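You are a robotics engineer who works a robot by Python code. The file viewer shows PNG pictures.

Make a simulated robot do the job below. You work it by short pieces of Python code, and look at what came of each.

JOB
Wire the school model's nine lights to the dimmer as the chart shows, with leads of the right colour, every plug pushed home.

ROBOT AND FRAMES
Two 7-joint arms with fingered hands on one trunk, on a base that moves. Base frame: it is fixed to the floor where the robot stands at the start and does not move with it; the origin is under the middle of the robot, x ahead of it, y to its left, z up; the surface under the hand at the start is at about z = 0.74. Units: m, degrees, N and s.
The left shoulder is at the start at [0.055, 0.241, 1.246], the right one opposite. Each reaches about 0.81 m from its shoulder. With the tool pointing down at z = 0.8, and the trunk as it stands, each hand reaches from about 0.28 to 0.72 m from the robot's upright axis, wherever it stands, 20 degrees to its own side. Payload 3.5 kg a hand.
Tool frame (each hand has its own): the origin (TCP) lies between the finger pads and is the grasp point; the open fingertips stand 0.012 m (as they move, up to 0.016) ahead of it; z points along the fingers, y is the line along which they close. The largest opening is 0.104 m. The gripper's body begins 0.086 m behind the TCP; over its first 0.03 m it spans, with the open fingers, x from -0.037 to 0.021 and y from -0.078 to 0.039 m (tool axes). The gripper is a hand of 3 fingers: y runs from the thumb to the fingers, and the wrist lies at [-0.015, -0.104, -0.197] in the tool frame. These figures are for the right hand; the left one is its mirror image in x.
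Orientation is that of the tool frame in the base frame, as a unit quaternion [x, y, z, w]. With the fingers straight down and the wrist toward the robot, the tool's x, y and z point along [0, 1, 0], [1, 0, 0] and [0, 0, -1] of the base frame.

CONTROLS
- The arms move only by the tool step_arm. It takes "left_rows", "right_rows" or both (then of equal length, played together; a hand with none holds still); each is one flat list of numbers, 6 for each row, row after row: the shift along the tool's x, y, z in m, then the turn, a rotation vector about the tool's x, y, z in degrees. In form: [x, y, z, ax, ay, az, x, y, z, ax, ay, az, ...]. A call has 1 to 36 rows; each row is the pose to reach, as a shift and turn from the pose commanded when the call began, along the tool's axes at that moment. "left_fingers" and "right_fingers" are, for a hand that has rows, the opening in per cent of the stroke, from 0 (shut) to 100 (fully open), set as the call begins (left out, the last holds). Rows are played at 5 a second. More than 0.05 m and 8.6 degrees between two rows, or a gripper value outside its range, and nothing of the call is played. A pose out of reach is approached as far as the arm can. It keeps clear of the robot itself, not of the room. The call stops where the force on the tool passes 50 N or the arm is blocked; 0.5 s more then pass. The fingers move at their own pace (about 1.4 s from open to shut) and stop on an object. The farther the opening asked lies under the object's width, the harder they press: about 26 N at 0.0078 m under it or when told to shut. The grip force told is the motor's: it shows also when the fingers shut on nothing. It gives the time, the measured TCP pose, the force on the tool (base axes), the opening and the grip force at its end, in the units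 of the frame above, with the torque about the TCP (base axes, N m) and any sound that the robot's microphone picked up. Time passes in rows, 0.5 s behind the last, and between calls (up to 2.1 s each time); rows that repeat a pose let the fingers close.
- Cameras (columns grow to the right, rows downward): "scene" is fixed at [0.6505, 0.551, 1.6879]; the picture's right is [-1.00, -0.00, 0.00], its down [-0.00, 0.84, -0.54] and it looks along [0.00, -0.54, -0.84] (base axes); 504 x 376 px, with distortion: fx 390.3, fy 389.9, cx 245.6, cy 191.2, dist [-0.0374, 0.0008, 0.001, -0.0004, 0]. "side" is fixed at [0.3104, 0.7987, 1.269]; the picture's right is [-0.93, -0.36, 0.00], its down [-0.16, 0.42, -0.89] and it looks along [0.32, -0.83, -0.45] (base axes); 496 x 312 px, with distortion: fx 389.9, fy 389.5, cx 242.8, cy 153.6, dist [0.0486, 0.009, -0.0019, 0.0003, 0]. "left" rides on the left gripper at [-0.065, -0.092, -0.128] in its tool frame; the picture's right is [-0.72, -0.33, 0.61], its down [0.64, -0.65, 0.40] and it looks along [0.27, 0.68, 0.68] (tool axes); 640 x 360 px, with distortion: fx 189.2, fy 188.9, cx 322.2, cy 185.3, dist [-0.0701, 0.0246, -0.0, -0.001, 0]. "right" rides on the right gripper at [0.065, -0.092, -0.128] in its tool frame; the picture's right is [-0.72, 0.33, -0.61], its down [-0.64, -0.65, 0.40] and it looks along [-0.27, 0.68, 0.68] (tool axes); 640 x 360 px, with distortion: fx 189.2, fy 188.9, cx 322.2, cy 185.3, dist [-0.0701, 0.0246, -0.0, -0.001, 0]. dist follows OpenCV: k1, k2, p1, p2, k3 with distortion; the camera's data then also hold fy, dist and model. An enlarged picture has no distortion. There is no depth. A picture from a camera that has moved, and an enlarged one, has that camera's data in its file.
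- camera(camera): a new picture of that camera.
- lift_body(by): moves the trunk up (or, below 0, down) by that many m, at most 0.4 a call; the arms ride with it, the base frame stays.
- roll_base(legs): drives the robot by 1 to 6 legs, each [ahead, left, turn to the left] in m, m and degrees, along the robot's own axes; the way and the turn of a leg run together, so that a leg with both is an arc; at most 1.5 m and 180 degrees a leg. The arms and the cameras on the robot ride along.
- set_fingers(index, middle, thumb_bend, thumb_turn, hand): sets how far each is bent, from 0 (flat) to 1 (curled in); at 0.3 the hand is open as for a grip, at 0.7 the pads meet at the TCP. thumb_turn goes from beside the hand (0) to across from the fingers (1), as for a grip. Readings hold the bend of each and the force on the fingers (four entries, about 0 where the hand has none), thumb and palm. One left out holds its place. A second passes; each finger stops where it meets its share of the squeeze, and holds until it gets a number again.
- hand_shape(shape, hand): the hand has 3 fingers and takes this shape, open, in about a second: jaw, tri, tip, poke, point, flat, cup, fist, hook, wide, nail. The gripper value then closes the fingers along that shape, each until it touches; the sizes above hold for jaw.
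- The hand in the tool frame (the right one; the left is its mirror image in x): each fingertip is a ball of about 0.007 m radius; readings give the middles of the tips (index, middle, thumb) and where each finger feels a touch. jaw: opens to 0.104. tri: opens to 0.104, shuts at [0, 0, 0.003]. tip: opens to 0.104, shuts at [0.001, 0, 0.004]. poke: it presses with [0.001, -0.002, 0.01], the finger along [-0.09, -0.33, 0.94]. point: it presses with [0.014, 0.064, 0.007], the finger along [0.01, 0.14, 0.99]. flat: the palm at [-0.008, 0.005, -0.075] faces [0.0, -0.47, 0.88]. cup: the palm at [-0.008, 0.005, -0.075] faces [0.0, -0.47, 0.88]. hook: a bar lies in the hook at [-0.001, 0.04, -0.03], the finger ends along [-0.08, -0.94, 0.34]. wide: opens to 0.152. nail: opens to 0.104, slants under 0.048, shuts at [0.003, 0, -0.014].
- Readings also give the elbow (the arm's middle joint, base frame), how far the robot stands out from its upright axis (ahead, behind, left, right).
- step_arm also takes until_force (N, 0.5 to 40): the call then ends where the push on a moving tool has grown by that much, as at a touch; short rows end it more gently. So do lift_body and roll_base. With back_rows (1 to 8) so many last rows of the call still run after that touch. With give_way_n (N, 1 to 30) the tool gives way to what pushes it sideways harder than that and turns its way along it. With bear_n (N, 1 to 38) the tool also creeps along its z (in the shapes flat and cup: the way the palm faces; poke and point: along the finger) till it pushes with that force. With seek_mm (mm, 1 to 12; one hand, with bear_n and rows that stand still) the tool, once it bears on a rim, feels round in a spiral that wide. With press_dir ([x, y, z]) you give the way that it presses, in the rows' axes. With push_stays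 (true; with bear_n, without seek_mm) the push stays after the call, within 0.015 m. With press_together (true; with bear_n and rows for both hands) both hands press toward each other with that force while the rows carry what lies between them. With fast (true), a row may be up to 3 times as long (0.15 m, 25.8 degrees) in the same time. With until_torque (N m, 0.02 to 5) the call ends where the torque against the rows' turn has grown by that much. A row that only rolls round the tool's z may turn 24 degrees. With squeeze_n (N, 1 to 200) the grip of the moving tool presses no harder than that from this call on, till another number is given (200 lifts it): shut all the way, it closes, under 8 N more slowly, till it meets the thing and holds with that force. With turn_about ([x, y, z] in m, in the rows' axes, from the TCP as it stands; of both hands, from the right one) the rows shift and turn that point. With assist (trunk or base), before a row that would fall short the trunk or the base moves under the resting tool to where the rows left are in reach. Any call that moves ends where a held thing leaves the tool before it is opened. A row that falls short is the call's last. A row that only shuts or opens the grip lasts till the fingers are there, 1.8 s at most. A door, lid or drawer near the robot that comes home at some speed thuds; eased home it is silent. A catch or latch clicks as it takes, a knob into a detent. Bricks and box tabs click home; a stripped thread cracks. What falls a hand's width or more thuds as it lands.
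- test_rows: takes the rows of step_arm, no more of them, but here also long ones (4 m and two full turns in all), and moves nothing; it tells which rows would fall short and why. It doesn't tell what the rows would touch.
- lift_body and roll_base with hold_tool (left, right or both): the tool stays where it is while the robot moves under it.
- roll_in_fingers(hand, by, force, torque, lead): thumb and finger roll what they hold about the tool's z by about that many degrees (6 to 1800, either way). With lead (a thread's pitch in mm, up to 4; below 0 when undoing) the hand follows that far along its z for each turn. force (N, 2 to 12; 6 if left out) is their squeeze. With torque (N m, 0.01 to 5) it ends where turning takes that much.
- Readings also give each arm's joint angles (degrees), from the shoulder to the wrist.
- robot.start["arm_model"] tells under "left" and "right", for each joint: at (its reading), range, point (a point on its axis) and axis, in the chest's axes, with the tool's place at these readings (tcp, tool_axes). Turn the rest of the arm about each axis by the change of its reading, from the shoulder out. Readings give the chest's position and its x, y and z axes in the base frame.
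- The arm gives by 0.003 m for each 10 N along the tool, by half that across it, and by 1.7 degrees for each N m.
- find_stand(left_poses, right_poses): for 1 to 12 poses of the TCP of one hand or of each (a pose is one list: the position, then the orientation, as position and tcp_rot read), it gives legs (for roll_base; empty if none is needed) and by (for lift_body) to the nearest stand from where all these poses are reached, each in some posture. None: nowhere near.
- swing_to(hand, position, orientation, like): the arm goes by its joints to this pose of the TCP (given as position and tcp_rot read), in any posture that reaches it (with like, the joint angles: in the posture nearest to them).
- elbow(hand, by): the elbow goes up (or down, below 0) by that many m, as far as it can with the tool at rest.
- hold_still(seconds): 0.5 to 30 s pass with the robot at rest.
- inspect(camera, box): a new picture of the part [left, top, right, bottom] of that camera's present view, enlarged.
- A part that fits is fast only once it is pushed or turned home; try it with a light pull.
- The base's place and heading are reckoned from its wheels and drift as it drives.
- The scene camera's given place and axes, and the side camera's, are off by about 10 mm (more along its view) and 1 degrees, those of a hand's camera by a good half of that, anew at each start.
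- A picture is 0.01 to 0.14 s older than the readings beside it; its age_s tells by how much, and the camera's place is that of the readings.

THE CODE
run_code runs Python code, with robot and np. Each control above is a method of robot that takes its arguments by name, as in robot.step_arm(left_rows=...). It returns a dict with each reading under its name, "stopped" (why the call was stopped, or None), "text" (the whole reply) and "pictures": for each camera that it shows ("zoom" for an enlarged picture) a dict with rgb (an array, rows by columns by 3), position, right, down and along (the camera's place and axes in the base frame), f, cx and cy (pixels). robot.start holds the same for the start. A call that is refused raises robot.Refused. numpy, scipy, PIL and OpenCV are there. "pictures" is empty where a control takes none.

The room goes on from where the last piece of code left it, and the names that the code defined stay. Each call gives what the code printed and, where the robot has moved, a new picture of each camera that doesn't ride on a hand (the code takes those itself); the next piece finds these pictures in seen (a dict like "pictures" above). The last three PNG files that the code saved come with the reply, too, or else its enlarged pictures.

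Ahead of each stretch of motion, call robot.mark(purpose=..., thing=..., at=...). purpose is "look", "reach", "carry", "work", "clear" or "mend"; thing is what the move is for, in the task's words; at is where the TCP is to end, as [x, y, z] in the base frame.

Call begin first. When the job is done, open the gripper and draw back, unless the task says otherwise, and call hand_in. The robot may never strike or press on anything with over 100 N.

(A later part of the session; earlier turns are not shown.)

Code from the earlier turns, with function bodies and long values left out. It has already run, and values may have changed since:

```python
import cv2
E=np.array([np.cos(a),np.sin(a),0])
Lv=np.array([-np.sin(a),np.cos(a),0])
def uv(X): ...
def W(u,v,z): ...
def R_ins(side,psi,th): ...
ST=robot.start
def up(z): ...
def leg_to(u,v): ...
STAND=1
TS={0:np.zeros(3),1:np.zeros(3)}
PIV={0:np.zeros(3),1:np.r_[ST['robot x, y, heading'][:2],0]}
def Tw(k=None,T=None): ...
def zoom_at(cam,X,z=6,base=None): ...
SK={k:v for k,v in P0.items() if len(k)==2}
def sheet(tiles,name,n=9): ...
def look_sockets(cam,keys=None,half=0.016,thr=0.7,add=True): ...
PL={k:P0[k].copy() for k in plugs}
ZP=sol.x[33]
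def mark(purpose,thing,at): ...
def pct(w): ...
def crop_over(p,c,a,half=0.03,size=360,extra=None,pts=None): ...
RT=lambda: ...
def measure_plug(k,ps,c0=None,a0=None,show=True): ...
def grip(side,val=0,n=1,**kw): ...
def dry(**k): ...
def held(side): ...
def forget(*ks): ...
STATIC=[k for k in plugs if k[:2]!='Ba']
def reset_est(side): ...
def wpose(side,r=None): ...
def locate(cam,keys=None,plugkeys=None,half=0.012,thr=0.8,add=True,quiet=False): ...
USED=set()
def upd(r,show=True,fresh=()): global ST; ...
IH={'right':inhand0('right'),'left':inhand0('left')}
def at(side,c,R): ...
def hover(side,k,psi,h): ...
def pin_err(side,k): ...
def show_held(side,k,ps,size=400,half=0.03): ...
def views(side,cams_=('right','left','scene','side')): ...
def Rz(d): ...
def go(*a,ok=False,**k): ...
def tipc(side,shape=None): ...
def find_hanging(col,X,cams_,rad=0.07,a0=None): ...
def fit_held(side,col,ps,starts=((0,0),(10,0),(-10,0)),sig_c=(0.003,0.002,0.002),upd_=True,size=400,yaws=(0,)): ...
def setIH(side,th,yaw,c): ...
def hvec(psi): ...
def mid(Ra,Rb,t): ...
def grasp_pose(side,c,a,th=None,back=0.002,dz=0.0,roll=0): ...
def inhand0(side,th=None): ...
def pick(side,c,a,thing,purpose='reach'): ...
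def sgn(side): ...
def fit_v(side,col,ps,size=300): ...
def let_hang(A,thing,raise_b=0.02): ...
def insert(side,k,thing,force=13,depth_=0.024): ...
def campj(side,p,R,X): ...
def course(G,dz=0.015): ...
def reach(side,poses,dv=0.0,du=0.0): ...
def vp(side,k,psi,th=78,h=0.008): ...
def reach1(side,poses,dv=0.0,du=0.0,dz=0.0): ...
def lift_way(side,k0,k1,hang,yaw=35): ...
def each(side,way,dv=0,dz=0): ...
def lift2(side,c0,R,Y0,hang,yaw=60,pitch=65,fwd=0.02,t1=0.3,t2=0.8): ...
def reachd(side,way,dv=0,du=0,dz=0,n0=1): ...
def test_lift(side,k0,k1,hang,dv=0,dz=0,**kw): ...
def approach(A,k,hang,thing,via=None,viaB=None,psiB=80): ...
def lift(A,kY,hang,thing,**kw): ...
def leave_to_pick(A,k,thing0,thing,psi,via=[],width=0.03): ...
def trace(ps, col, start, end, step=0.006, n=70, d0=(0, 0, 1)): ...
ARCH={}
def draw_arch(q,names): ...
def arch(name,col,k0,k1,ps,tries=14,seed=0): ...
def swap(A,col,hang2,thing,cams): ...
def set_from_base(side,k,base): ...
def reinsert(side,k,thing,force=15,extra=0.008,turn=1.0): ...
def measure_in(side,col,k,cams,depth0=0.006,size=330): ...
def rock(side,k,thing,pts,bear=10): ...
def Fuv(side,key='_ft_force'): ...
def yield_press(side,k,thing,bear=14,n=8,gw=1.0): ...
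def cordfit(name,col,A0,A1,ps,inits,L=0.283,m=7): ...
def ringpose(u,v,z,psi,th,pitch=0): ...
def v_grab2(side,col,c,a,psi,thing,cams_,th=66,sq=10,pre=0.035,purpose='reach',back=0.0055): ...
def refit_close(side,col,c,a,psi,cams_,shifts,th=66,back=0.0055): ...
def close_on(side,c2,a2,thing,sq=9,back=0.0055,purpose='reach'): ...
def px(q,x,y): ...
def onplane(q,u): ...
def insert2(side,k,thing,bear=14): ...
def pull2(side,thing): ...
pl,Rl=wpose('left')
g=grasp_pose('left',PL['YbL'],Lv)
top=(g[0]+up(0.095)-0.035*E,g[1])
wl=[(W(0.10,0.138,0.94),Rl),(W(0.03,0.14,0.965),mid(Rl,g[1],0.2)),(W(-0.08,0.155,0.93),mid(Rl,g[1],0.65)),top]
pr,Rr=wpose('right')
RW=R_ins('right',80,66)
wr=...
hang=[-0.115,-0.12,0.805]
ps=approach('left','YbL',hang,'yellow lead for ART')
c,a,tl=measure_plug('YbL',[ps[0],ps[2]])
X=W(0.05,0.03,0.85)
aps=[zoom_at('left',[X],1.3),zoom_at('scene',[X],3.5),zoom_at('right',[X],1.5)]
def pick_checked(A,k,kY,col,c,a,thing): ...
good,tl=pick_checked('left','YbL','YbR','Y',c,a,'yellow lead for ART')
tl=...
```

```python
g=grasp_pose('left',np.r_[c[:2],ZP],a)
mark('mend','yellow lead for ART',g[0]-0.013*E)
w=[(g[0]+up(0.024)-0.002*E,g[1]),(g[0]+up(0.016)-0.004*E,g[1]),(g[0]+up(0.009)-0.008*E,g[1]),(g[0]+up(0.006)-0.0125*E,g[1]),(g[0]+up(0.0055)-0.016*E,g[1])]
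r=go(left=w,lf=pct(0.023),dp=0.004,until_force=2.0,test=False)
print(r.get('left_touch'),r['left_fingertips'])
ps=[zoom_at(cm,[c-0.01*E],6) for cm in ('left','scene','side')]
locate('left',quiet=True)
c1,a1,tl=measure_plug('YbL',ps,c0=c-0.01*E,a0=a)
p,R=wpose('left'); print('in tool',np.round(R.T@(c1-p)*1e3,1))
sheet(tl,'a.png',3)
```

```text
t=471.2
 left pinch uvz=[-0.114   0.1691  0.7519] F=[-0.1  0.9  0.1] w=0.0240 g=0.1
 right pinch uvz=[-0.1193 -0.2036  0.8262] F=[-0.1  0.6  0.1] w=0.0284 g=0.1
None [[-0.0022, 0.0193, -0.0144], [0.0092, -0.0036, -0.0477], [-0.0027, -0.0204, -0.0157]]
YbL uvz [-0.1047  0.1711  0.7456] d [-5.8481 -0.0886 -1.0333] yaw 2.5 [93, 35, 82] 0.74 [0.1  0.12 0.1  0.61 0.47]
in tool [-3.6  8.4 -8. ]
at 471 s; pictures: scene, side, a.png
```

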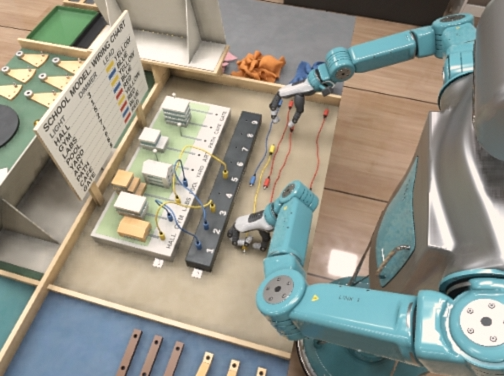

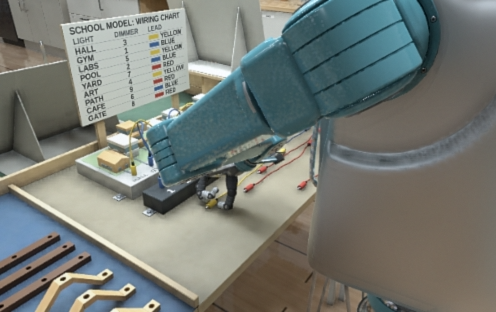

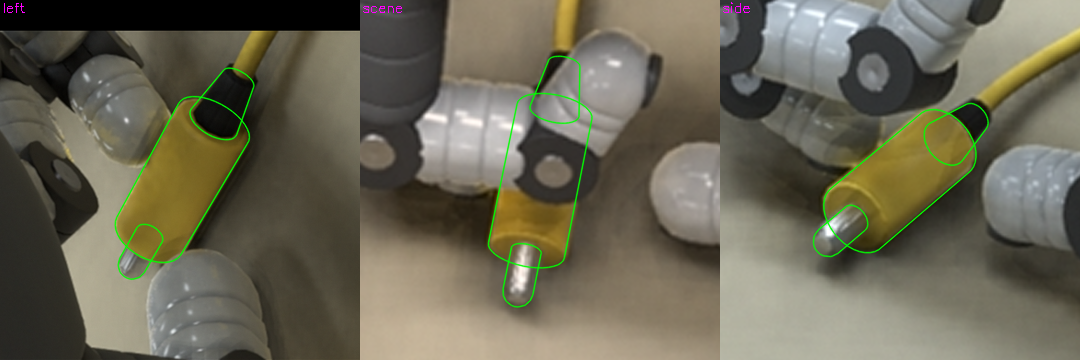

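```python
g=grasp_pose('left',np.r_[(c1-0.0045*E)[:2],ZP],a1)
mark('mend','yellow lead for ART',g[0])
r=go(left=[(g[0]+up(0.0045),g[1]),(g[0]-up(0.0025),g[1])],dp=0.003,until_force=2.0,test=False,show=False)
p,R=wpose('left'); hgt=(p+R@tipc('left'))[2]-ZP; print('height',hgt,r.get('left_touch'))
if hgt<0.0058:
    r=grip('left',0,6,squeeze_n=5.5); IH['left']=inhand0('left')
    p,R=wpose('left'); mark('carry','yellow lead for ART',p+up(0.016))
    r=go(left=[(p+up(0.016),R)],dp=0.008,show=False); print(r['left_width'],r['left_finger forces'],r.get('left_touch'))
    ps=[zoom_at(cm,[held('left')[0]],6) for cm in ('left','side')]
    tl=fit_held('left','Y',ps,size=300)
    sheet(tl,'a.png',2)
```

```text
height 0.001934126343725251 [[-0.006, 0.0148, -0.0053], None, None]
t=474.9
 left pinch uvz=[-0.1084  0.1706  0.7486] F=[-0.1 -0.3  1.5] w=0.0080 g=2.9
 right pinch uvz=[-0.1193 -0.2036  0.8262] F=[ 0.1 -0.   0. ] w=0.0284 g=0.1
  >> left_touch: [[-0.004, 0.0049, -0.0111], -, [-0.0029, -0.0079, -0.013]]
0.0078 [3.1, 0.0, 0.0, 0.0, 3.1, 0.1] [[-0.0029, 0.0052, -0.013], None, [-0.0036, -0.0074, -0.0138]]
left in hand c [ -2.9  -1.3 -11.6] theta,yaw [20.1 -4.3] pinch from front 14.0 [60, 54] 0.73 [0.18 0.17 0.16 1.32 1.21] | tilt u,v [-9.2 80.5]
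at 476 s; pictures: scene, side, a.png
```

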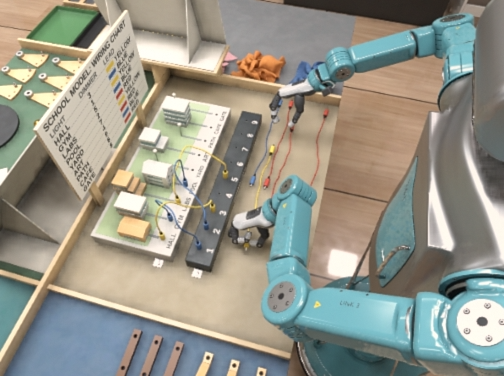

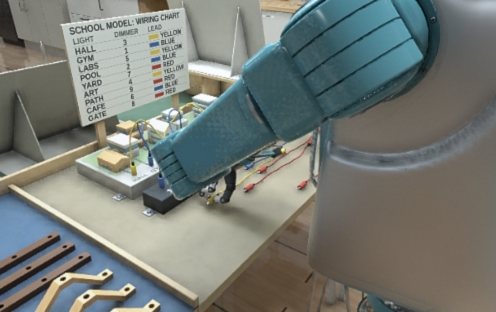

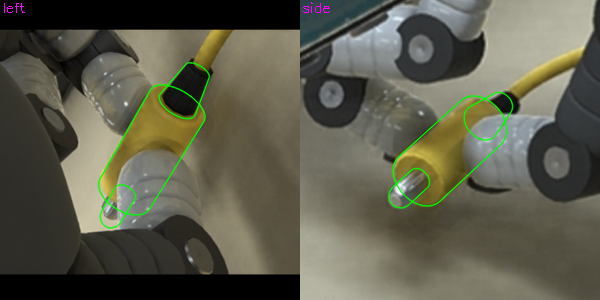

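```python
hang=[-0.122,-0.12,0.805]
r=lift('left','YbR',hang,'yellow lead for ART',yaw=55,pitch=65,fwd=0.005)
locate('right')
cH,aH,tl=find_hanging('Y',W(-0.11,-0.135,0.795),['right','scene','side'],rad=0.045)
sheet(tl,'a.png',3)
```

```text
23 rows: every row is in reach
t=481.0
 left pinch uvz=[-0.0725 -0.0833  1.1008] F=[-0.5 -1.  -0.1] w=0.0067 g=5.3
 right pinch uvz=[-0.1193 -0.2036  0.8262] F=[ 0.3  0.4 -0.4] w=0.0284 g=0.0
  >> left_touch: [[-0.0024, 0.0049, -0.0121], -, [-0.0014, -0.0084, -0.0127]]
right located by D8 D7 D6 M8 M9 D4 M7 M6 M5 | res 0.17 tcp shift [-0.  0.  0.] turn [-0.02 -0.02 -0.01]
plug at [-0.1052 -0.1353  0.7978] axis [ 0.02 -0.03 -1.  ] [71, 72, 101] 0.65 [0.07 0.07 0.13 0.43 0.5 ]
at 486 s; pictures: scene, side, a.png
```

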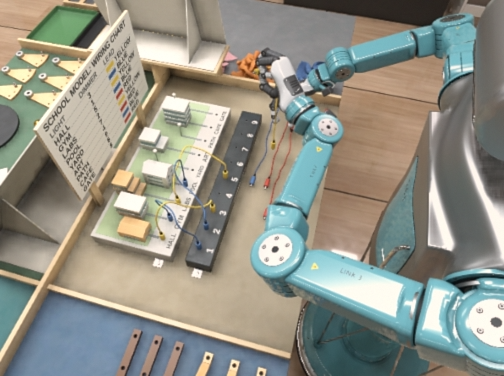

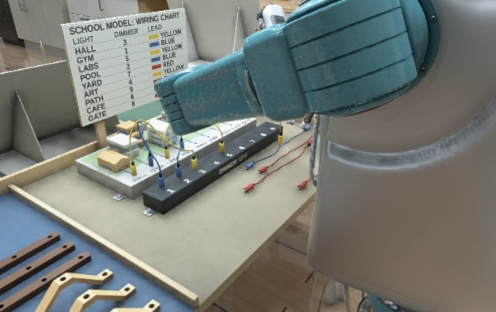

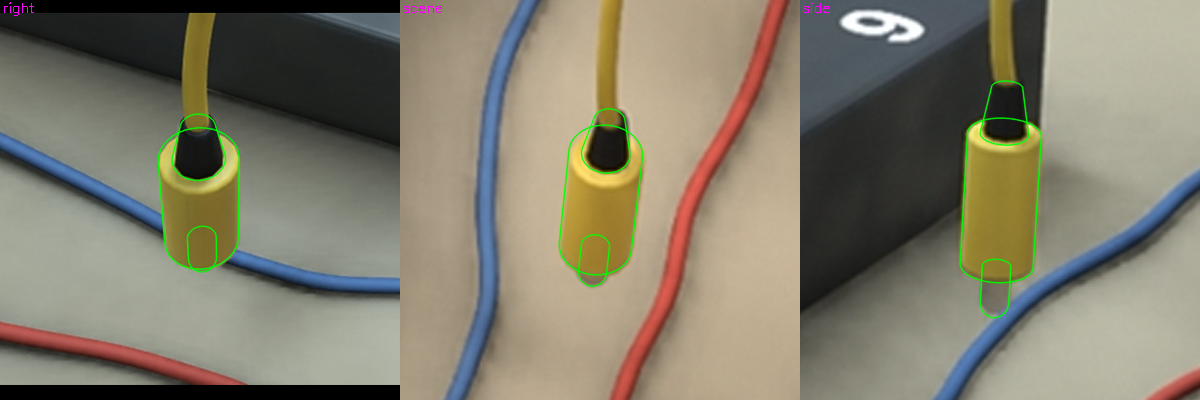

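```python
ok,c2,a2,tl=v_grab2('right','Y',cH,aH,80,'yellow lead for ART, hanging plug',['right','scene','side'],back=0.003)
if ok:
    ps=[zoom_at(cm,[held('right')[0]],6) for cm in ('right','scene','side')]
    tl=fit_v('right','Y',ps)
    tl+=swap('left','Y',[-0.11,0.03,0.80],'yellow lead for ART',None)[:3]
sheet(tl,'a.png',3)
```

```text
in tool [-1.9 -0.5  6.4] [65.9  0.4] [49, 78, 99] 0.63 off [-0.4  0.1 -0.5]
[[0.009, 0.0094, 0.0037], [-0.0079, 0.0106, 0.0042], [-0.0003, -0.0107, 0.0027]] [3.3, 5.5, 0.0, 0.0, 8.3, 0.1] 0.0039
right in hand [-0.5  0.7  6.3] [72.1 -3.8] [35, 58, 76] 0.70 [0.15 0.12 0.13 0.77 0.57]
  d 0.238  d 0.216  d 0.211  d 0.254
19 rows: every row is in reach
t=493.6
 left pinch uvz=[-0.1097  0.0439  0.8222] F=[ 0.4 -0.6  0.2] w=0.0062 g=5.8
 right pinch uvz=[-0.0585 -0.0202  1.061 ] F=[-0.1  0.4 -0.2] w=0.0039 g=6.9
  >> left_touch: [[-0.003, 0.004, -0.0105], -, [-0.0011, -0.0069, -0.0105]]
  >> right_touch: [[0.005, 0.0061, 0.0014], [-0.005, 0.0068, 0.0067], [0.0005, -0.0057, 0.0028]]
at 494 s; pictures: scene, side, a.png
```

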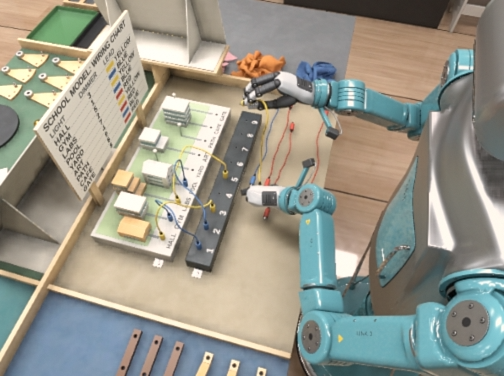

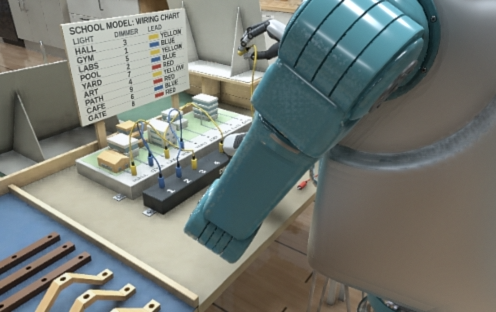

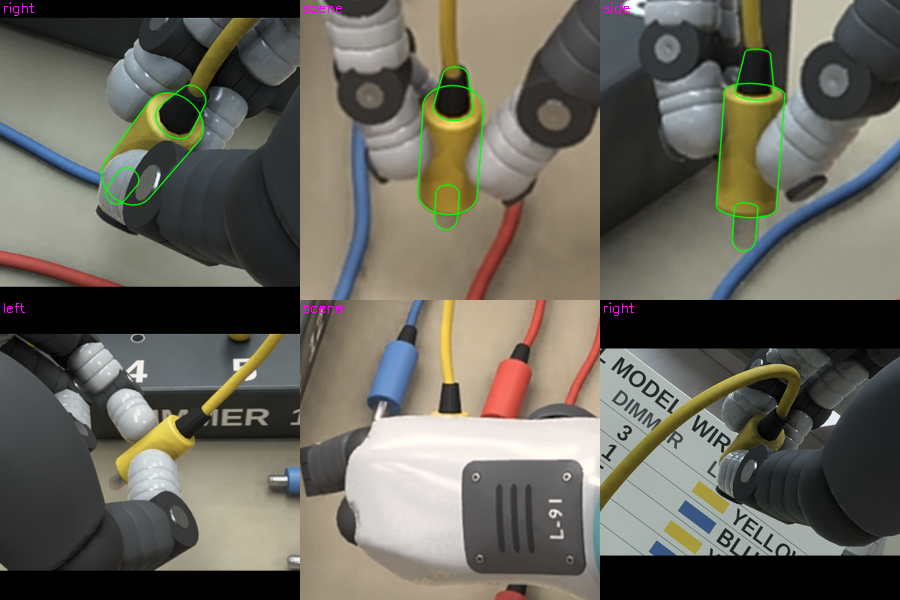

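```python
r=let_hang('left','yellow lead for ART, second plug')
locate('left')
cH,aH,tl=find_hanging('Y',W(-0.11,0.0,0.822),['left','scene'],rad=0.05)
sheet(tl,'a.png',3)
```

```text
t=496.9
 left pinch uvz=[-0.123   0.0841  0.8058] F=[ 0.3  0.7 -0.2] w=0.0941 g=0.0
 right pinch uvz=[-0.059  -0.0207  1.0808] F=[ 0.5  0.3 -0.3] w=0.0039 g=6.7
  >> right_touch: [[0.0056, 0.0064, 0.0028], [-0.0052, 0.0062, 0.0061], [0.0001, -0.0047, 0.0025]]
left located by D4 D6 D7 D8 M5 D9 M7 M8 M9 | res 0.46 tcp shift [-0.   0.2  0.4] turn [-0.1  -0.1   0.04]
plug at [-0.113   0.0059  0.819 ] axis [ 0.09  0.03 -0.99] [75, 74] 0.55 [0.11 0.08 0.24 0.45 0.61]
at 506 s; pictures: scene, side, a.png
```

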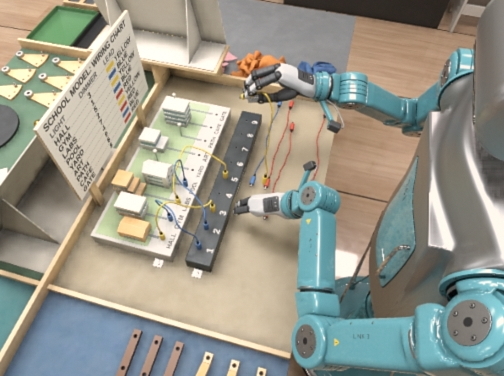

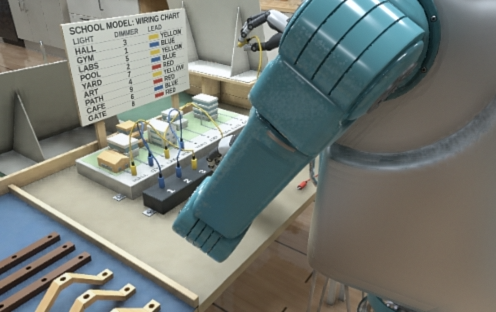

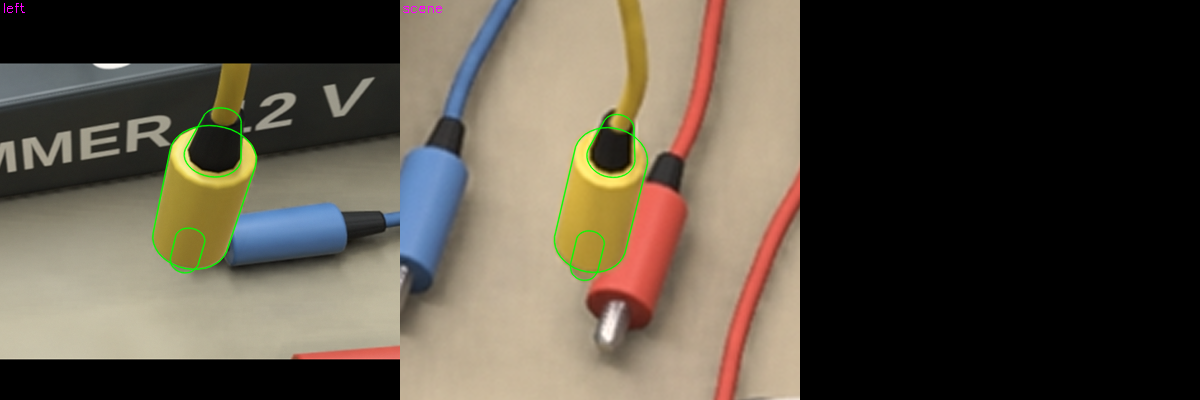

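```python
ok,c2,a2,tl=v_grab2('left','Y',cH,aH,-80,'yellow lead for ART, second plug',['left','scene'],back=0.003)
if ok:
    pl,Rl=wpose('left'); pr,Rr=wpose('right')
    setIH('right',78,-5,[-0.5,0.7,6.5])
    hr=hover('right','M6',95,0.009); LW=R_ins('left',-95,68)
    wr=[at('right',W(0.03,-0.045,1.02),mid(Rr,hr[1],0.4)),at('right',W(0.088,-0.064,0.92),mid(Rr,hr[1],0.9)),(hr[0]+up(0.04)-0.004*Lv,hr[1]),hr]
    wl=[at('left',W(-0.10,0.055,0.875),mid(Rl,LW,0.4)),at('left',W(-0.075,0.078,0.91),LW),at('left',W(-0.065,0.075,0.90),LW),at('left',W(-0.06,0.073,0.89),LW)]
    t=dry(left=wl,right=wr,dp=0.022,da=6); print(t)
    if 'every row' in t:
        mark('carry','yellow lead to ART socket',hr[0])
        go(left=wl,right=wr,dp=0.022,da=6)
        locate('left'); locate('right')
        P=views('right')
        tl=fit_held('right','Y',[P['left'],P['right'],P['scene'],P['side']],starts=((0,0),(5,0),(-5,0)),yaws=(0,-5),sig_c=(0.002,0.001,0.001))
        pin_err('right','M6')
        X=W(0.04,0.0,0.86)
        tl=show_held('right','M6',[P['left'],P['right'],P['scene'],P['side']],size=330,half=0.035)+[crop_over(zoom_at(cm,[X],z),X,None,half=0.13,size=330) for cm,z in (('left',1.5),('right',1.0),('scene',4),('side',4))]
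sheet(tl,'a.png',4)
```

```text
in tool [0.6 2.  5.7] [65.7  1.3] [58, 0] 0.60 off [ 0.5 -1.   1.9]
[[-0.0094, 0.0091, 0.0039], [0.0094, 0.0081, 0.0041], [0.0002, -0.0114, 0.0032]] [2.6, 4.2, 0.0, 0.0, 6.7, 0.1] 0.0055
16 rows: every row is in reach
t=515.1
 left pinch uvz=[-0.0611  0.0728  0.8932] F=[ 0.1  0.7 -0.9] w=0.0054 g=10.8
 right pinch uvz=[ 0.0956 -0.0557  0.8143] F=[0.2 0.5 0.2] w=0.0036 g=9.7
  >> left_touch: [[-0.0048, 0.005, 0.0024], [0.0053, 0.0047, 0.0058], [0.0006, -0.0062, 0.0024]]
  >> right_touch: [[0.0048, 0.0063, 0.0028], [-0.0056, 0.007, 0.0061], [0.0002, -0.0038, 0.0034]]
left located by D6 D7 M5 D8 M7 D9 M8 M9 | res 0.24 tcp shift [-0.7 -0.1  0.8] turn [-0.04 -0.04 -0.11]
right located by D4 M5 M7 M8 M9 | res 0.27 tcp shift [-0.6  0.9 -0.5] turn [ 0.03  0.05 -0.01]
right in hand c [-1.   2.4  7.4] theta,yaw [81.  -3.8] pinch from front 16.8 [53, 41, 53, 0] 0.76 [0.25 0.18 0.11 0.76 0.61] | tilt u,v [0.8 3.2]
right M6 pin tip - socket (u,v,z) mm [1.2 2.5 7.6] tilt [0.8 3.2]
at 515 s; pictures: scene, side, a.png
```

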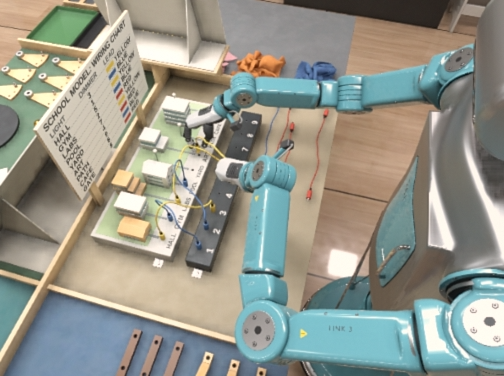

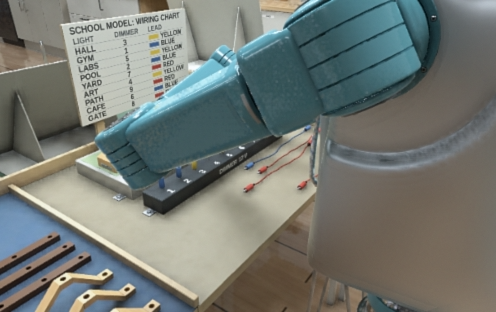

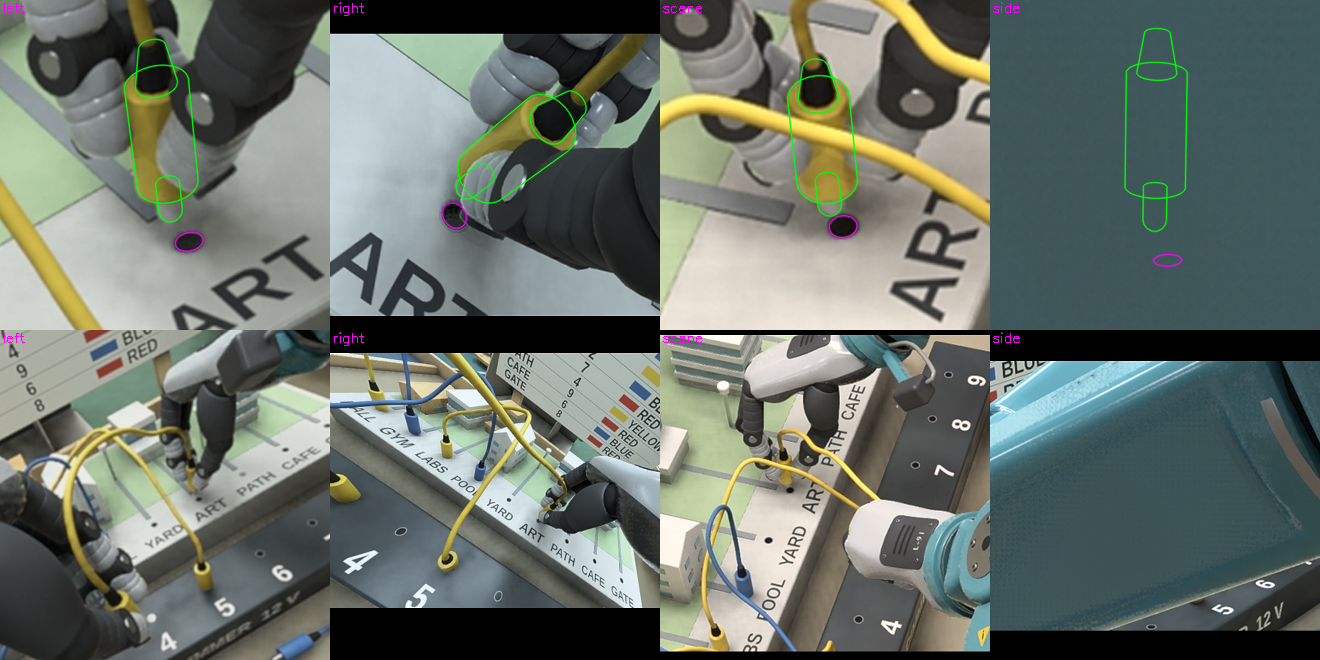

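```python
ok=insert2('right','M6','yellow lead into ART socket')
c,a,tl=measure_in('right','Y','M6',('left','right','scene'),0.009)
sheet(tl,'a.png',3); print(ST['right_touch'],ST['right_fingertips'])
```

```text
M6 depth by reading 5.8 mm F [-0.9  0.1 -0.4] [5.8, 7.6, 0.1, 0.1, 10.4, 0.1] [] stopped in row 7 (right hand): the force on the tool changed
M6 moved [ 2.4  1.4 -2.3] turned [ 0.3 -0.8 -0.1] F [-1.7 -0.5 12.6] [6.5, 8.9, 0.0, 0.1, 14.3, 0.0] [] None t 518.5
M6 centre [ 1.7 -0.5 16.2] axis [-0.06  -0.037 -0.998] [40, 33, 43] 0.78 [0.22 0.14 0.3  0.95 0.61]
right M6 pin tip - socket (u,v,z) mm [-0.4  0.  -6.7] tilt [-4.6  0. ]
[-0.5  2.   6.3] [81.4 -9.3]
tips [array([ 7.7,  9.6, 20.8]), array([ 8.9, -8.1, 17.3]), array([-9.6, -1.1, 18.5])]
[[0.0052, 0.007, 0.0026], [-0.0052, 0.0052, 0.0059], [0.0001, -0.0042, 0.0045]] [[0.009, 0.0094, 0.0037], [-0.0091, 0.0087, 0.0044], [-0.0001, -0.0089, 0.0031]]
at 519 s; pictures: scene, side, a.png
```

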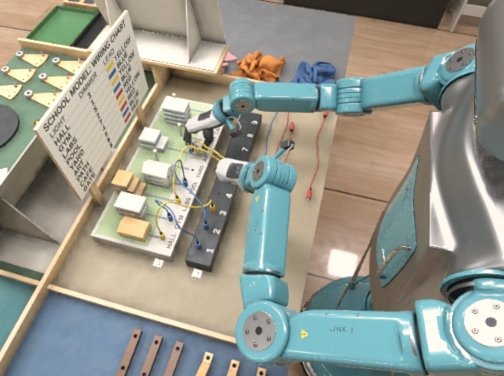

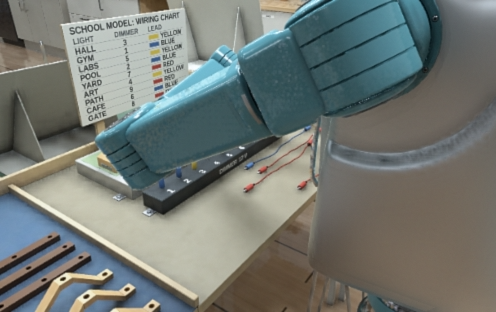

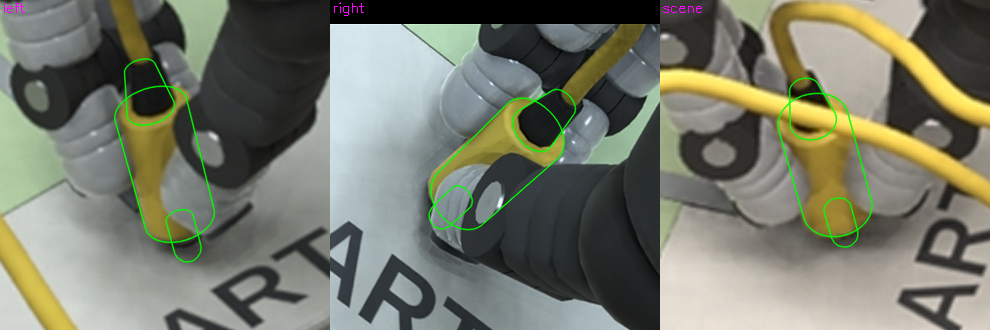

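```python
ok,r=rock('right','M6','yellow lead into ART socket',[(-0.8,0),(-1.6,0.2),(-2.2,0.3),(-2.2,0.3),(-2.2,0.3),(-2.2,0.3)],bear=17)
if ok: pull2('right','yellow lead in ART socket')
c,a,tl=measure_in('right','Y','M6',('left','right','scene'),0.009)
sheet(tl,'a.png',3); print(ST['right_touch'],ST['right_fingertips'])
```

```text
M6 sank 6.5 F [ 1.4 -1.2 15.7] [7.8, 11.6, 0.1, 0.0, 13.1, 0.0] ['heard: snap'] None
pull [ 4.1 -0.5 -0.2] []
pull [ 4.  -0.9 -3. ] []
M6 centre [-0.2 -0.6 11.9] axis [ 0.005 -0.033 -0.999] [31, 33, 42] 0.71 [0.23 0.14 0.31 0.85 0.61]
right M6 pin tip - socket (u,v,z) mm [  0.1   0.1 -11. ] tilt [0.6 0.4]
[-0.4  3.6  6.7] [81.6 -3.5]
tips [array([ 5. ,  8.4, 17. ]), array([ 6.3, -7.9, 12.7]), array([-11.7,  -1.6,  14.5])]
[[0.0044, 0.0069, 0.0029], [-0.0048, 0.0081, 0.0081], [-0.0008, -0.0032, 0.0037]] [[0.0082, 0.0099, 0.0033], [-0.0086, 0.0094, 0.0051], [-0.0004, -0.0078, 0.0033]]
at 522 s; pictures: scene, side, a.png
```

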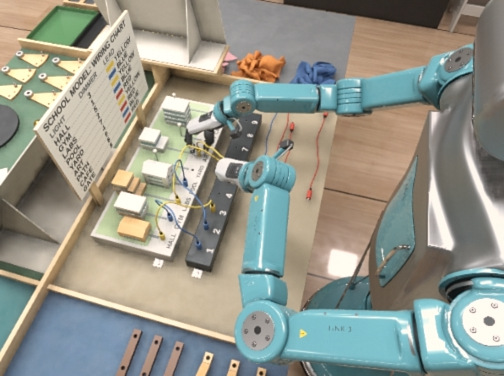

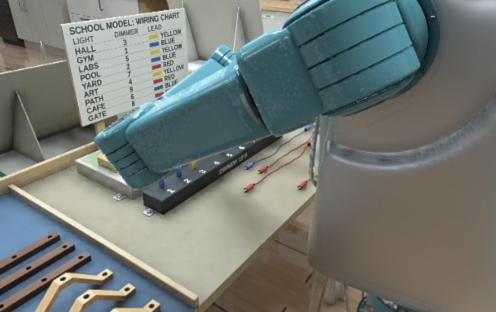

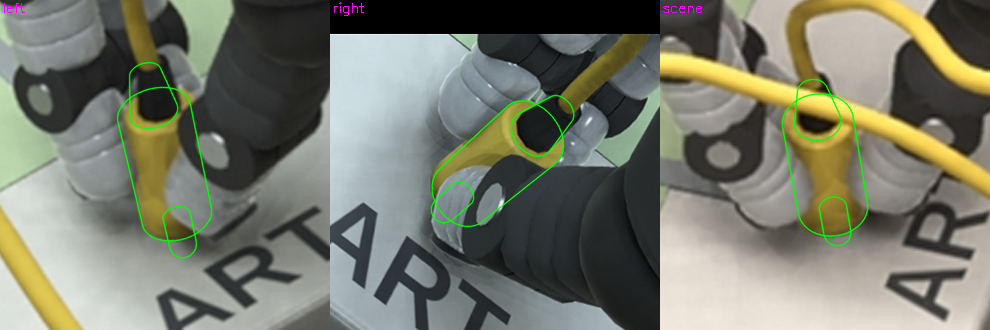

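```python
USED.add('M6')
def insert2(side,k,thing,bear=16,dy=1.8):
    ok,r=insert(side,k,thing,force=4.5,depth_=0.016)
    if not ok:
        y=wpose(side)[1][:,1]@RT(); y=y[:2]/np.linalg.norm(y[:2])
        ok,r=rock(side,k,thing,[tuple(-y*dy*f) for f in (0.3,0.65,1,1,1,1,1)],bear=bear)
    if ok: pull2(side,thing)
    return ok
pl,Rl=wpose('left'); pr,Rr=wpose('right')
RW=R_ins('right',80,66); waitR=(W(-0.10,-0.15,0.85),RW)
wr=[(pr-hvec(95)*0.03+up(0.018),mid(Rr,RW,0.1)),(W(0.06,-0.125,0.86),mid(Rr,RW,0.4)),(W(-0.03,-0.145,0.865),mid(Rr,RW,0.8)),waitR]
setIH('left',82,-6,[0.3,2.0,6.5])
hl=hover('left','D4',-85,0.009)
wl=[(pl,Rl),(pl,Rl),at('left',W(-0.015,0.061,0.862),hl[1]),hl]
t=dry(left=wl,right=wr,dp=0.026,da=6); print(t)
if 'every row' in t:
    mark('clear','yellow lead in ART socket',wr[1][0])
    r=grip('right',pct(0.028),n=2)
    mark('carry','yellow lead to dimmer socket 4',hl[0])
    go(left=wl,right=wr,dp=0.026,da=6)
    locate('left'); locate('right')
    P=views('left')
    tl=fit_held('left','Y',[P['left'],P['right'],P['scene'],P['side']],starts=((0,0),(5,0),(-5,0)),yaws=(0,-5),sig_c=(0.002,0.001,0.001))
    pin_err('left','D4')
    X=W(0.04,0.02,0.85)
    sheet(show_held('left','D4',[P['left'],P['right'],P['scene'],P['side']],size=330,half=0.035)+[crop_over(zoom_at(cm,[X],z),X,None,half=0.13,size=330) for cm,z in (('left',1.0),('right',2),('scene',4),('side',3))],'a.png',4)
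```

```text
11 rows: every row is in reach
t=524.0
 left pinch uvz=[-0.0618  0.0727  0.894 ] F=[-0.1  0.2 -0.4] w=0.0054 g=9.7
 right pinch uvz=[ 0.093  -0.0565  0.7943] F=[ 0.3 -0.  -0.1] w=0.0283 g=0.0
  >> left_touch: [[-0.0043, 0.0053, 0.002], [0.0051, 0.0057, 0.0061], [-0.0003, -0.006, 0.0033]]
t=526.7
 left pinch uvz=[-0.0018  0.0562  0.8141] F=[ 0.5 -0.2 -0.1] w=0.0054 g=9.9
 right pinch uvz=[-0.1005 -0.1491  0.8478] F=[ 0.3  0.3 -0.5] w=0.0288 g=0.1
  >> left_touch: [[-0.0044, 0.0047, 0.0021], [0.0056, 0.0051, 0.0061], [-0.0002, -0.0051, 0.0034]]
left located by D4 D6 D7 D8 M7 M8 M9 | res 0.26 tcp shift [ 0.1  0.2 -0.4] turn [-0.08 -0.    0.1 ]
right located by D7 D6 D4 M7 M8 M5 | res 0.41 tcp shift [ 0.1 -0.1  0.5] turn [0.03 0.03 0.17]
left in hand c [1.1 1.7 6.8] theta,yaw [77.1 -6.9] pinch from front 16.2 [29, 54, 55, 44] 0.74 [0.12 0.1  0.07 0.58 0.47] | tilt u,v [-1.3  4.6]
left D4 pin tip - socket (u,v,z) mm [-0.1  3.   8.1] tilt [-1.3  4.6]
at 527 s; pictures: scene, side, a.png
```

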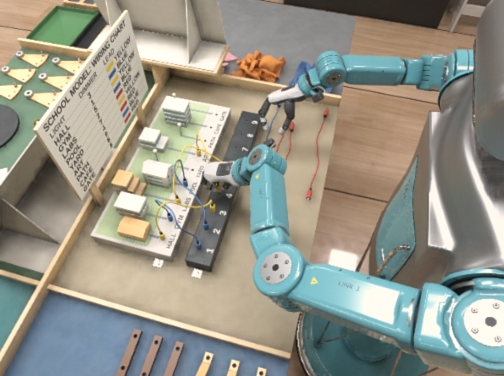

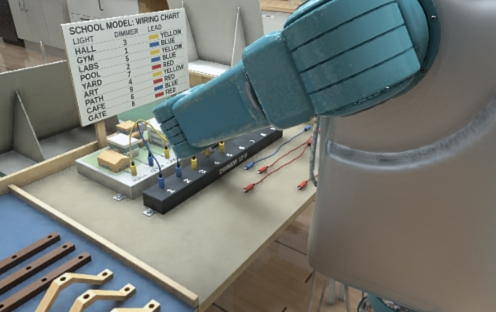

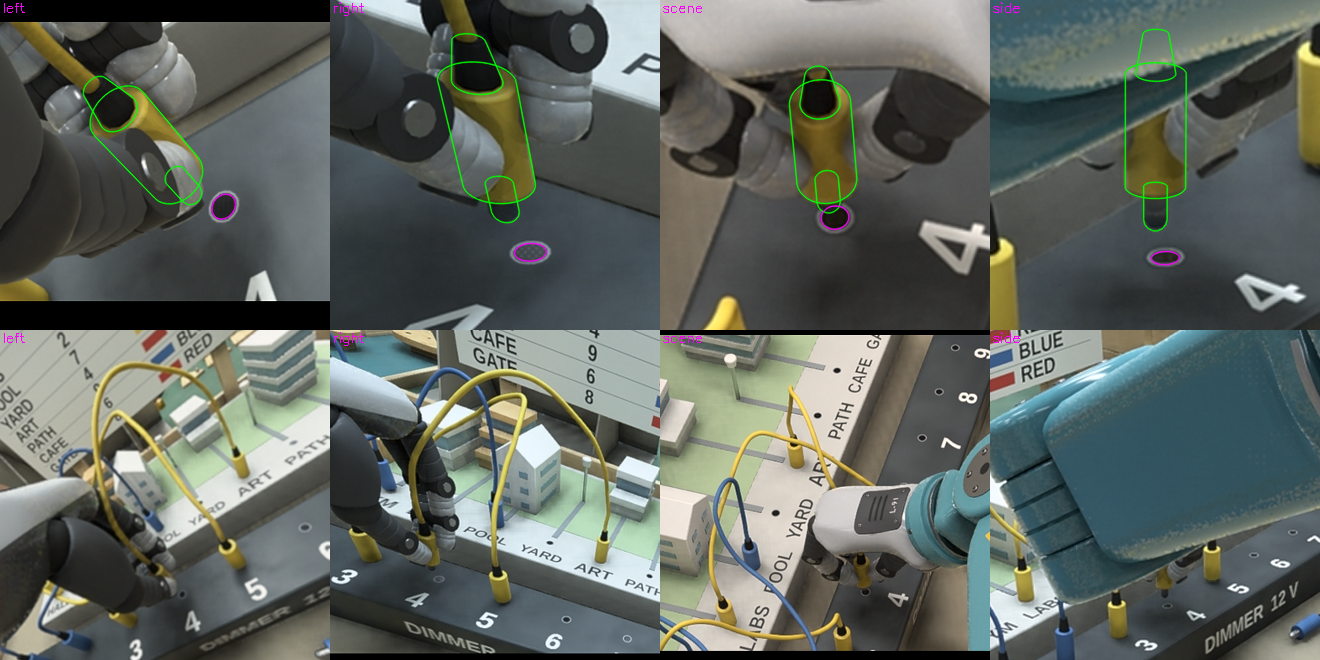

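```python
ok=insert2('left','D4','yellow lead into dimmer socket 4')
c,a,tl=measure_in('left','Y','D4',('left','right','scene','side'),0.009)
X=W(0.04,0.02,0.85)
sheet(tl+[crop_over(zoom_at(cm,[X],z),X,None,half=0.11,size=330) for cm,z in (('left',1.0),('right',2),('scene',4),('side',3))],'a.png',4); print(ST['left_touch'],ST['left_fingertips'])
```

```text
D4 depth by reading 4.1 mm F [-0.1  0.2 -1.1] [4.4, 7.0, 0.1, 0.1, 10.1, 0.0] [] stopped in row 7 (left hand): the force on the tool changed 
D4 sank 8.5 F [-0.4  2.6 12.8] [5.4, 11.2, 0.0, 0.0, 12.2, 0.0] ['heard: snap'] None
pull [ 2.5 -1.2 -2.3] []
D4 centre [-0.3  0.5 13.2] axis [ 0.057  0.003 -0.998] [36, 60, 27, 23] 0.71 [0.15 0.1  0.13 0.77 0.6 ]
left D4 pin tip - socket (u,v,z) mm [ 0.3 -0.1 -9.7] tilt [ 2.  -0.9]
[0.3 3.1 4.7] [78.4 -4.9]
tips [array([ 5.6, -8.7, 17.2]), array([ 4.4,  8.2, 12.4]), array([-14.1,  -2.1,  14.5])]
[[-0.0065, 0.0059, 0.003], [0.0058, 0.0062, 0.0077], [-0.0002, -0.0041, 0.002]] [[-0.0097, 0.0088, 0.0035], [0.0079, 0.0087, 0.0045], [-0.0013, -0.0103, 0.002]]
at 531 s; pictures: scene, side, a.png
```

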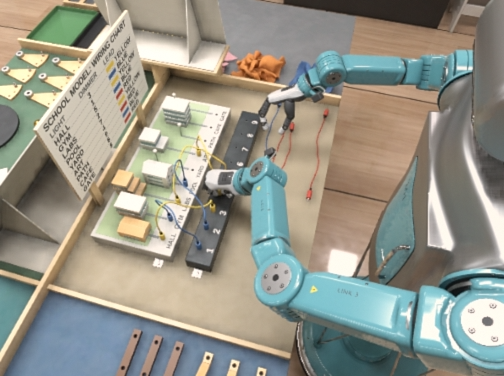

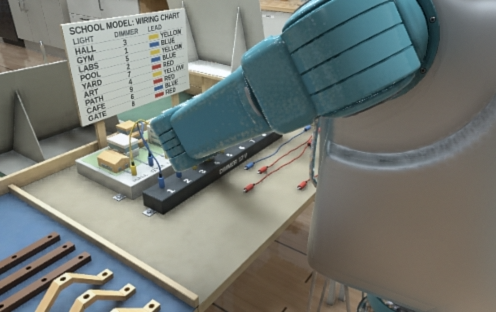

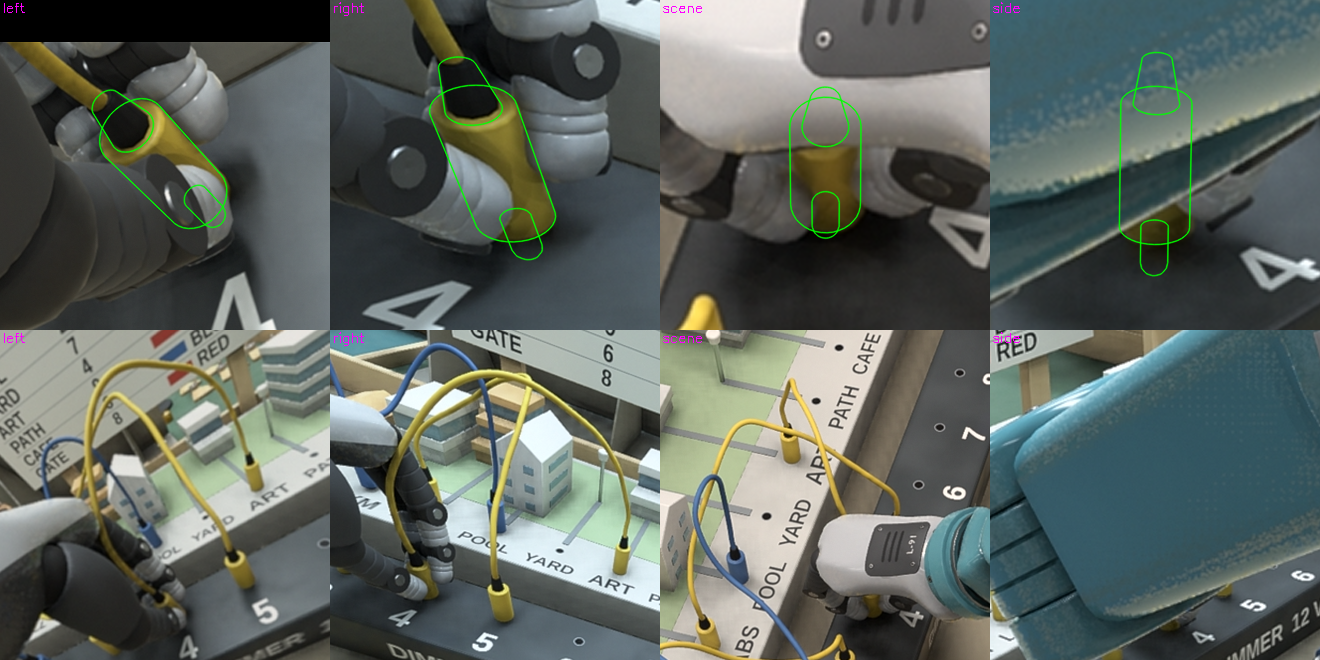

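```python
USED.add('D4')
for yaw in (50,65): print(yaw,test_lift('left','RaL','RaR',[-0.125,-0.24,0.805],0.224,yaw=yaw,pitch=65))
pl,Rl=wpose('left'); g=grasp_pose('left',PL['RaL'],Lv); top=(g[0]+up(0.09)-0.005*E,g[1])
wl=[(pl+up(0.022)+0.02*Lv+0.003*E,Rl),(pl+up(0.042)+0.028*Lv-0.03*E,mid(Rl,g[1],0.1)),(W(-0.09,0.078,0.845),mid(Rl,g[1],0.55)),top]
t=dry(left=wl,dp=0.022); print(t); assert 'every row' in t
mark('clear','yellow lead in dimmer socket 4',wl[1][0]); grip('left',pct(0.028),n=2)
mark('reach','red lead for YARD',top[0]); go(left=wl,dp=0.022)
print(leg_to(-0.56,-0.044), ST['robot x, y, heading'], uv(np.r_[ST['robot x, y, heading'][:2],0]), ST['stands out'])
```

```text
50 ok
65 ok
9 rows: every row is in reach
t=532.5
 left pinch uvz=[-0.0038  0.0558  0.7935] F=[ 0.4  0.1 -0.8] w=0.0291 g=0.1
 right pinch uvz=[-0.1005 -0.1492  0.8483] F=[ 0.1 -0.   0. ] w=0.0288 g=0.2
t=534.8
 left pinch uvz=[-0.14    0.0689  0.8221] F=[-0.2  0.6 -0.1] w=0.0291 g=0.0
 right pinch uvz=[-0.1005 -0.1492  0.8483] F=[-0.7 -0.3 -0.1] w=0.0288 g=0.0
[-0.00640304459413964, -0.21727297638421322, -0.18480990384584037] [0.2212, 0.2181, -14.3] [-0.5539  0.1733  0.    ] [0.503, 0.24, 0.308, 0.557]
at 535 s; pictures: scene, side
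```

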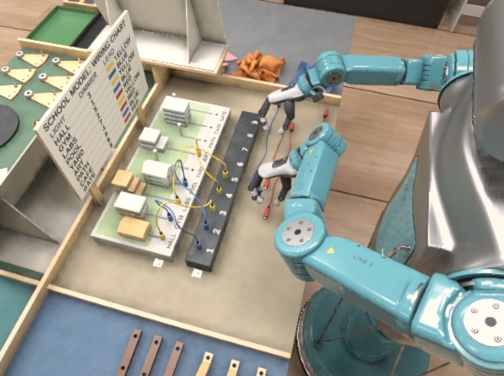

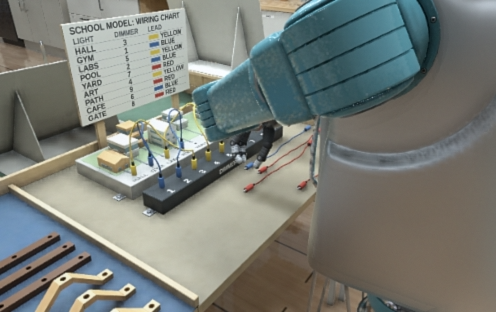

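```python
mark('reach','red lead for YARD',top[0])
old=STAND
r=robot.roll_base(legs=[[-0.003,-0.22,0.0]],hold_tool='left'); upd(r)
print(r['stopped'],ST['robot x, y, heading'],ST['chest position'])
Rw,tw=Tw(old)
STAND=old+1; PIV[STAND]=np.r_[ST['robot x, y, heading'][:2],0]
d_=Rw@PIV[STAND]+tw-PIV[STAND]; TS[STAND]=np.array([d_[0],d_[1],TS[old][2]])
reset_est('left'); reset_est('right')
free=[k for k in SK if k not in USED]
t1,_=look_sockets('right',keys=free,half=0.02); t2,_=look_sockets('left',keys=free,half=0.02)
sheet(t1+t2,'a.png',8)
```

```text
t=539.8
 left pinch uvz=[-0.14    0.0689  0.8221] F=[ 1.  -0.9  0.7] w=0.0291 g=0.1
 right pinch uvz=[-0.1027 -0.3672  0.8489] F=[-0.3 -0.2  0. ] w=0.0288 g=0.1
None [0.1655, 0.0076, -14.3] [0.2124, -0.005, 1.1957]
right M5(0.4,3.1) D6(0.3,2.7) D7(0.4,2.7) M7(0.9,3.1) D8(0.4,2.7) M8(1.2,3.0) D9(0.6,2.7) M9(1.3,2.8)
left M5(-0.3,3.6) D6(0.0,3.7) D7(-0.0,3.7) M7(-0.2,3.8)
at 540 s; pictures: scene, side, a.png
```

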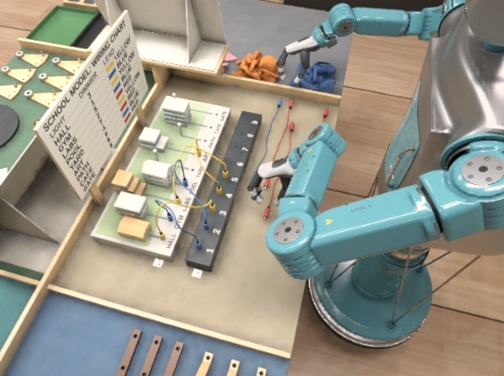

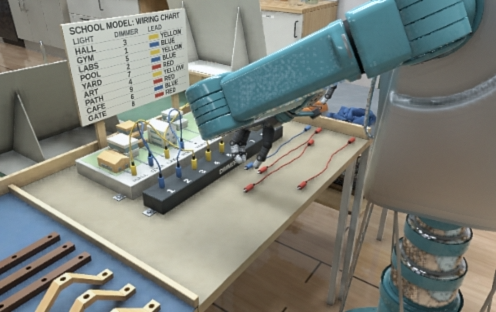

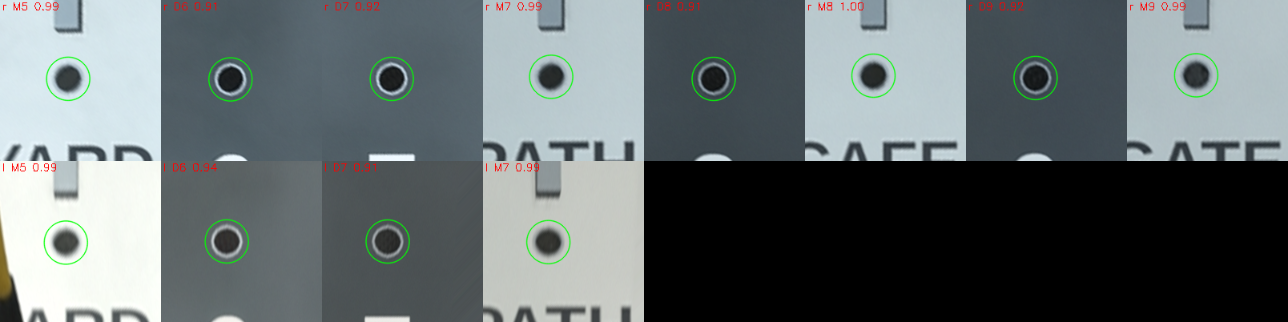

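```python
dW=-(0.0004*E+0.0032*Lv); TS[STAND]=TS[STAND]+np.array([dW[0],dW[1],0])
locate('right',add=False); locate('left',add=False)
def approach(A,k,hang,thing,via=None,viaB=None,psiB=80,dB=0.085):
    B='left' if A=='right' else 'right'; s=sgn(A)
    g=grasp_pose(A,PL[k],s*Lv); gA=(g[0]+up(0.028),g[1])
    wB=(W(hang[0]+0.005,hang[1]-s*dB,0.83),R_ins(B,s*psiB,66))
    mark('reach',thing,g[0])
    if ST[A+'_shape']!='nail': upd(robot.hand_shape(shape='nail',hand=A),False)
    pa,Ra=wpose(A)
    wa=(via or [])+[(g[0]+up(0.06),mid(Ra,g[1],0.8)),gA]
    wb=(viaB or [])+[(wpose(B)[0]*0.3+0.7*wB[0],mid(wpose(B)[1],wB[1],0.7)),wB]
    go(**{A:wa,B:wb,A[0]+'f':pct(0.023),B[0]+'f':pct(0.03)},dp=0.03,da=7,nmin=8)
    locate(A); locate(B)
    return [zoom_at(cm,[PL[k]],6) for cm in (A,'scene','side')]
hang=[-0.125,-0.24,0.805]
ps=approach('left','RaL',hang,'red lead for YARD',dB=0.10)
c,a,tl=measure_plug('RaL',ps)
X=W(0.06,0.0,0.86)
aps=[zoom_at('left',[X],1.5),zoom_at('scene',[X],4),zoom_at('right',[X],2),zoom_at('side',[X],4)]
cordfit('Yc','Y',SK['D5']+up(0.035),SK['M3']+up(0.035),aps,[ARCH['Yc'][5:-5:5]],L=0.29)
cordfit('Yb','Y',SK['D4']+up(0.035),SK['M6']+up(0.035),aps,[[W(0.003,0.05,0.86),W(0.02,0.03,0.905),W(0.05,0.0,0.92),W(0.08,-0.035,0.90),W(0.095,-0.053,0.855)]],L=0.29)
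sheet(tl,'a.png',3); sheet([draw_arch(q,['Yc','Yb']) for q in aps],'b.png',2)
```

```text
right located by D9 D8 D7 M9 M8 D6 M7 M5 | res 0.37 tcp shift [ 0.4  0.9 -0.8] turn [ 0.09  0.04 -0.05]
left located by D6 D7 M5 M7 | res 0.17 tcp shift [ 0.4 -0.4  0.1] turn [ 0.03 -0.04 -0.03]
t=542.9
 left pinch uvz=[-0.1358  0.0596  0.7746] F=[ 0.4 -0.2  0. ] w=0.0260 g=8.7
 right pinch uvz=[-0.12   -0.3386  0.8266] F=[-0.7 -0.6 -0.1] w=0.0304 g=0.1
left located by D6 M5 | res 0.13 tcp shift [ 0.7 -0.7  0.2] turn [-0.01 -0.01 -0.06]
right located by D9 D8 D7 M9 D6 M8 M7 M5 | res 0.36 tcp shift [ 0.1  0.5 -0.2] turn [ 0.04  0.16 -0.06]
RaL uvz [-0.1355  0.0625  0.746 ] d [ 0.1442  1.1242 -0.6842] yaw -2.3 [81, 100, 88] 0.63 [0.07 0.14 0.11 0.45 0.47]
Yc cost 462 len 0.294 [(-0.0, 0.001, 0.837), (0.017, 0.006, 0.864), (0.04, 0.013, 0.89), (0.067, 0.018, 0.907), (0.093, 0.021, 0.906), (0.099, 0.041, 0.898), (0.103, 0.064, 0.882), (0.106, 0.088, 0.863), (0.102, 0.11, 0.843), (0.097, 0.112, 0.814)]
Yb cost 363 len 0.295 [(-0.001, 0.062, 0.838), (0.013, 0.067, 0.865), (0.033, 0.062, 0.889), (0.051, 0.047, 0.906), (0.068, 0.028, 0.911), (0.087, 0.013, 0.905), (0.088, -0.013, 0.892), (0.087, -0.039, 0.873), (0.096, -0.053, 0.844), (0.097, -0.056, 0.814)]
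at 543 s; pictures: scene, side, a.png, b.png
```

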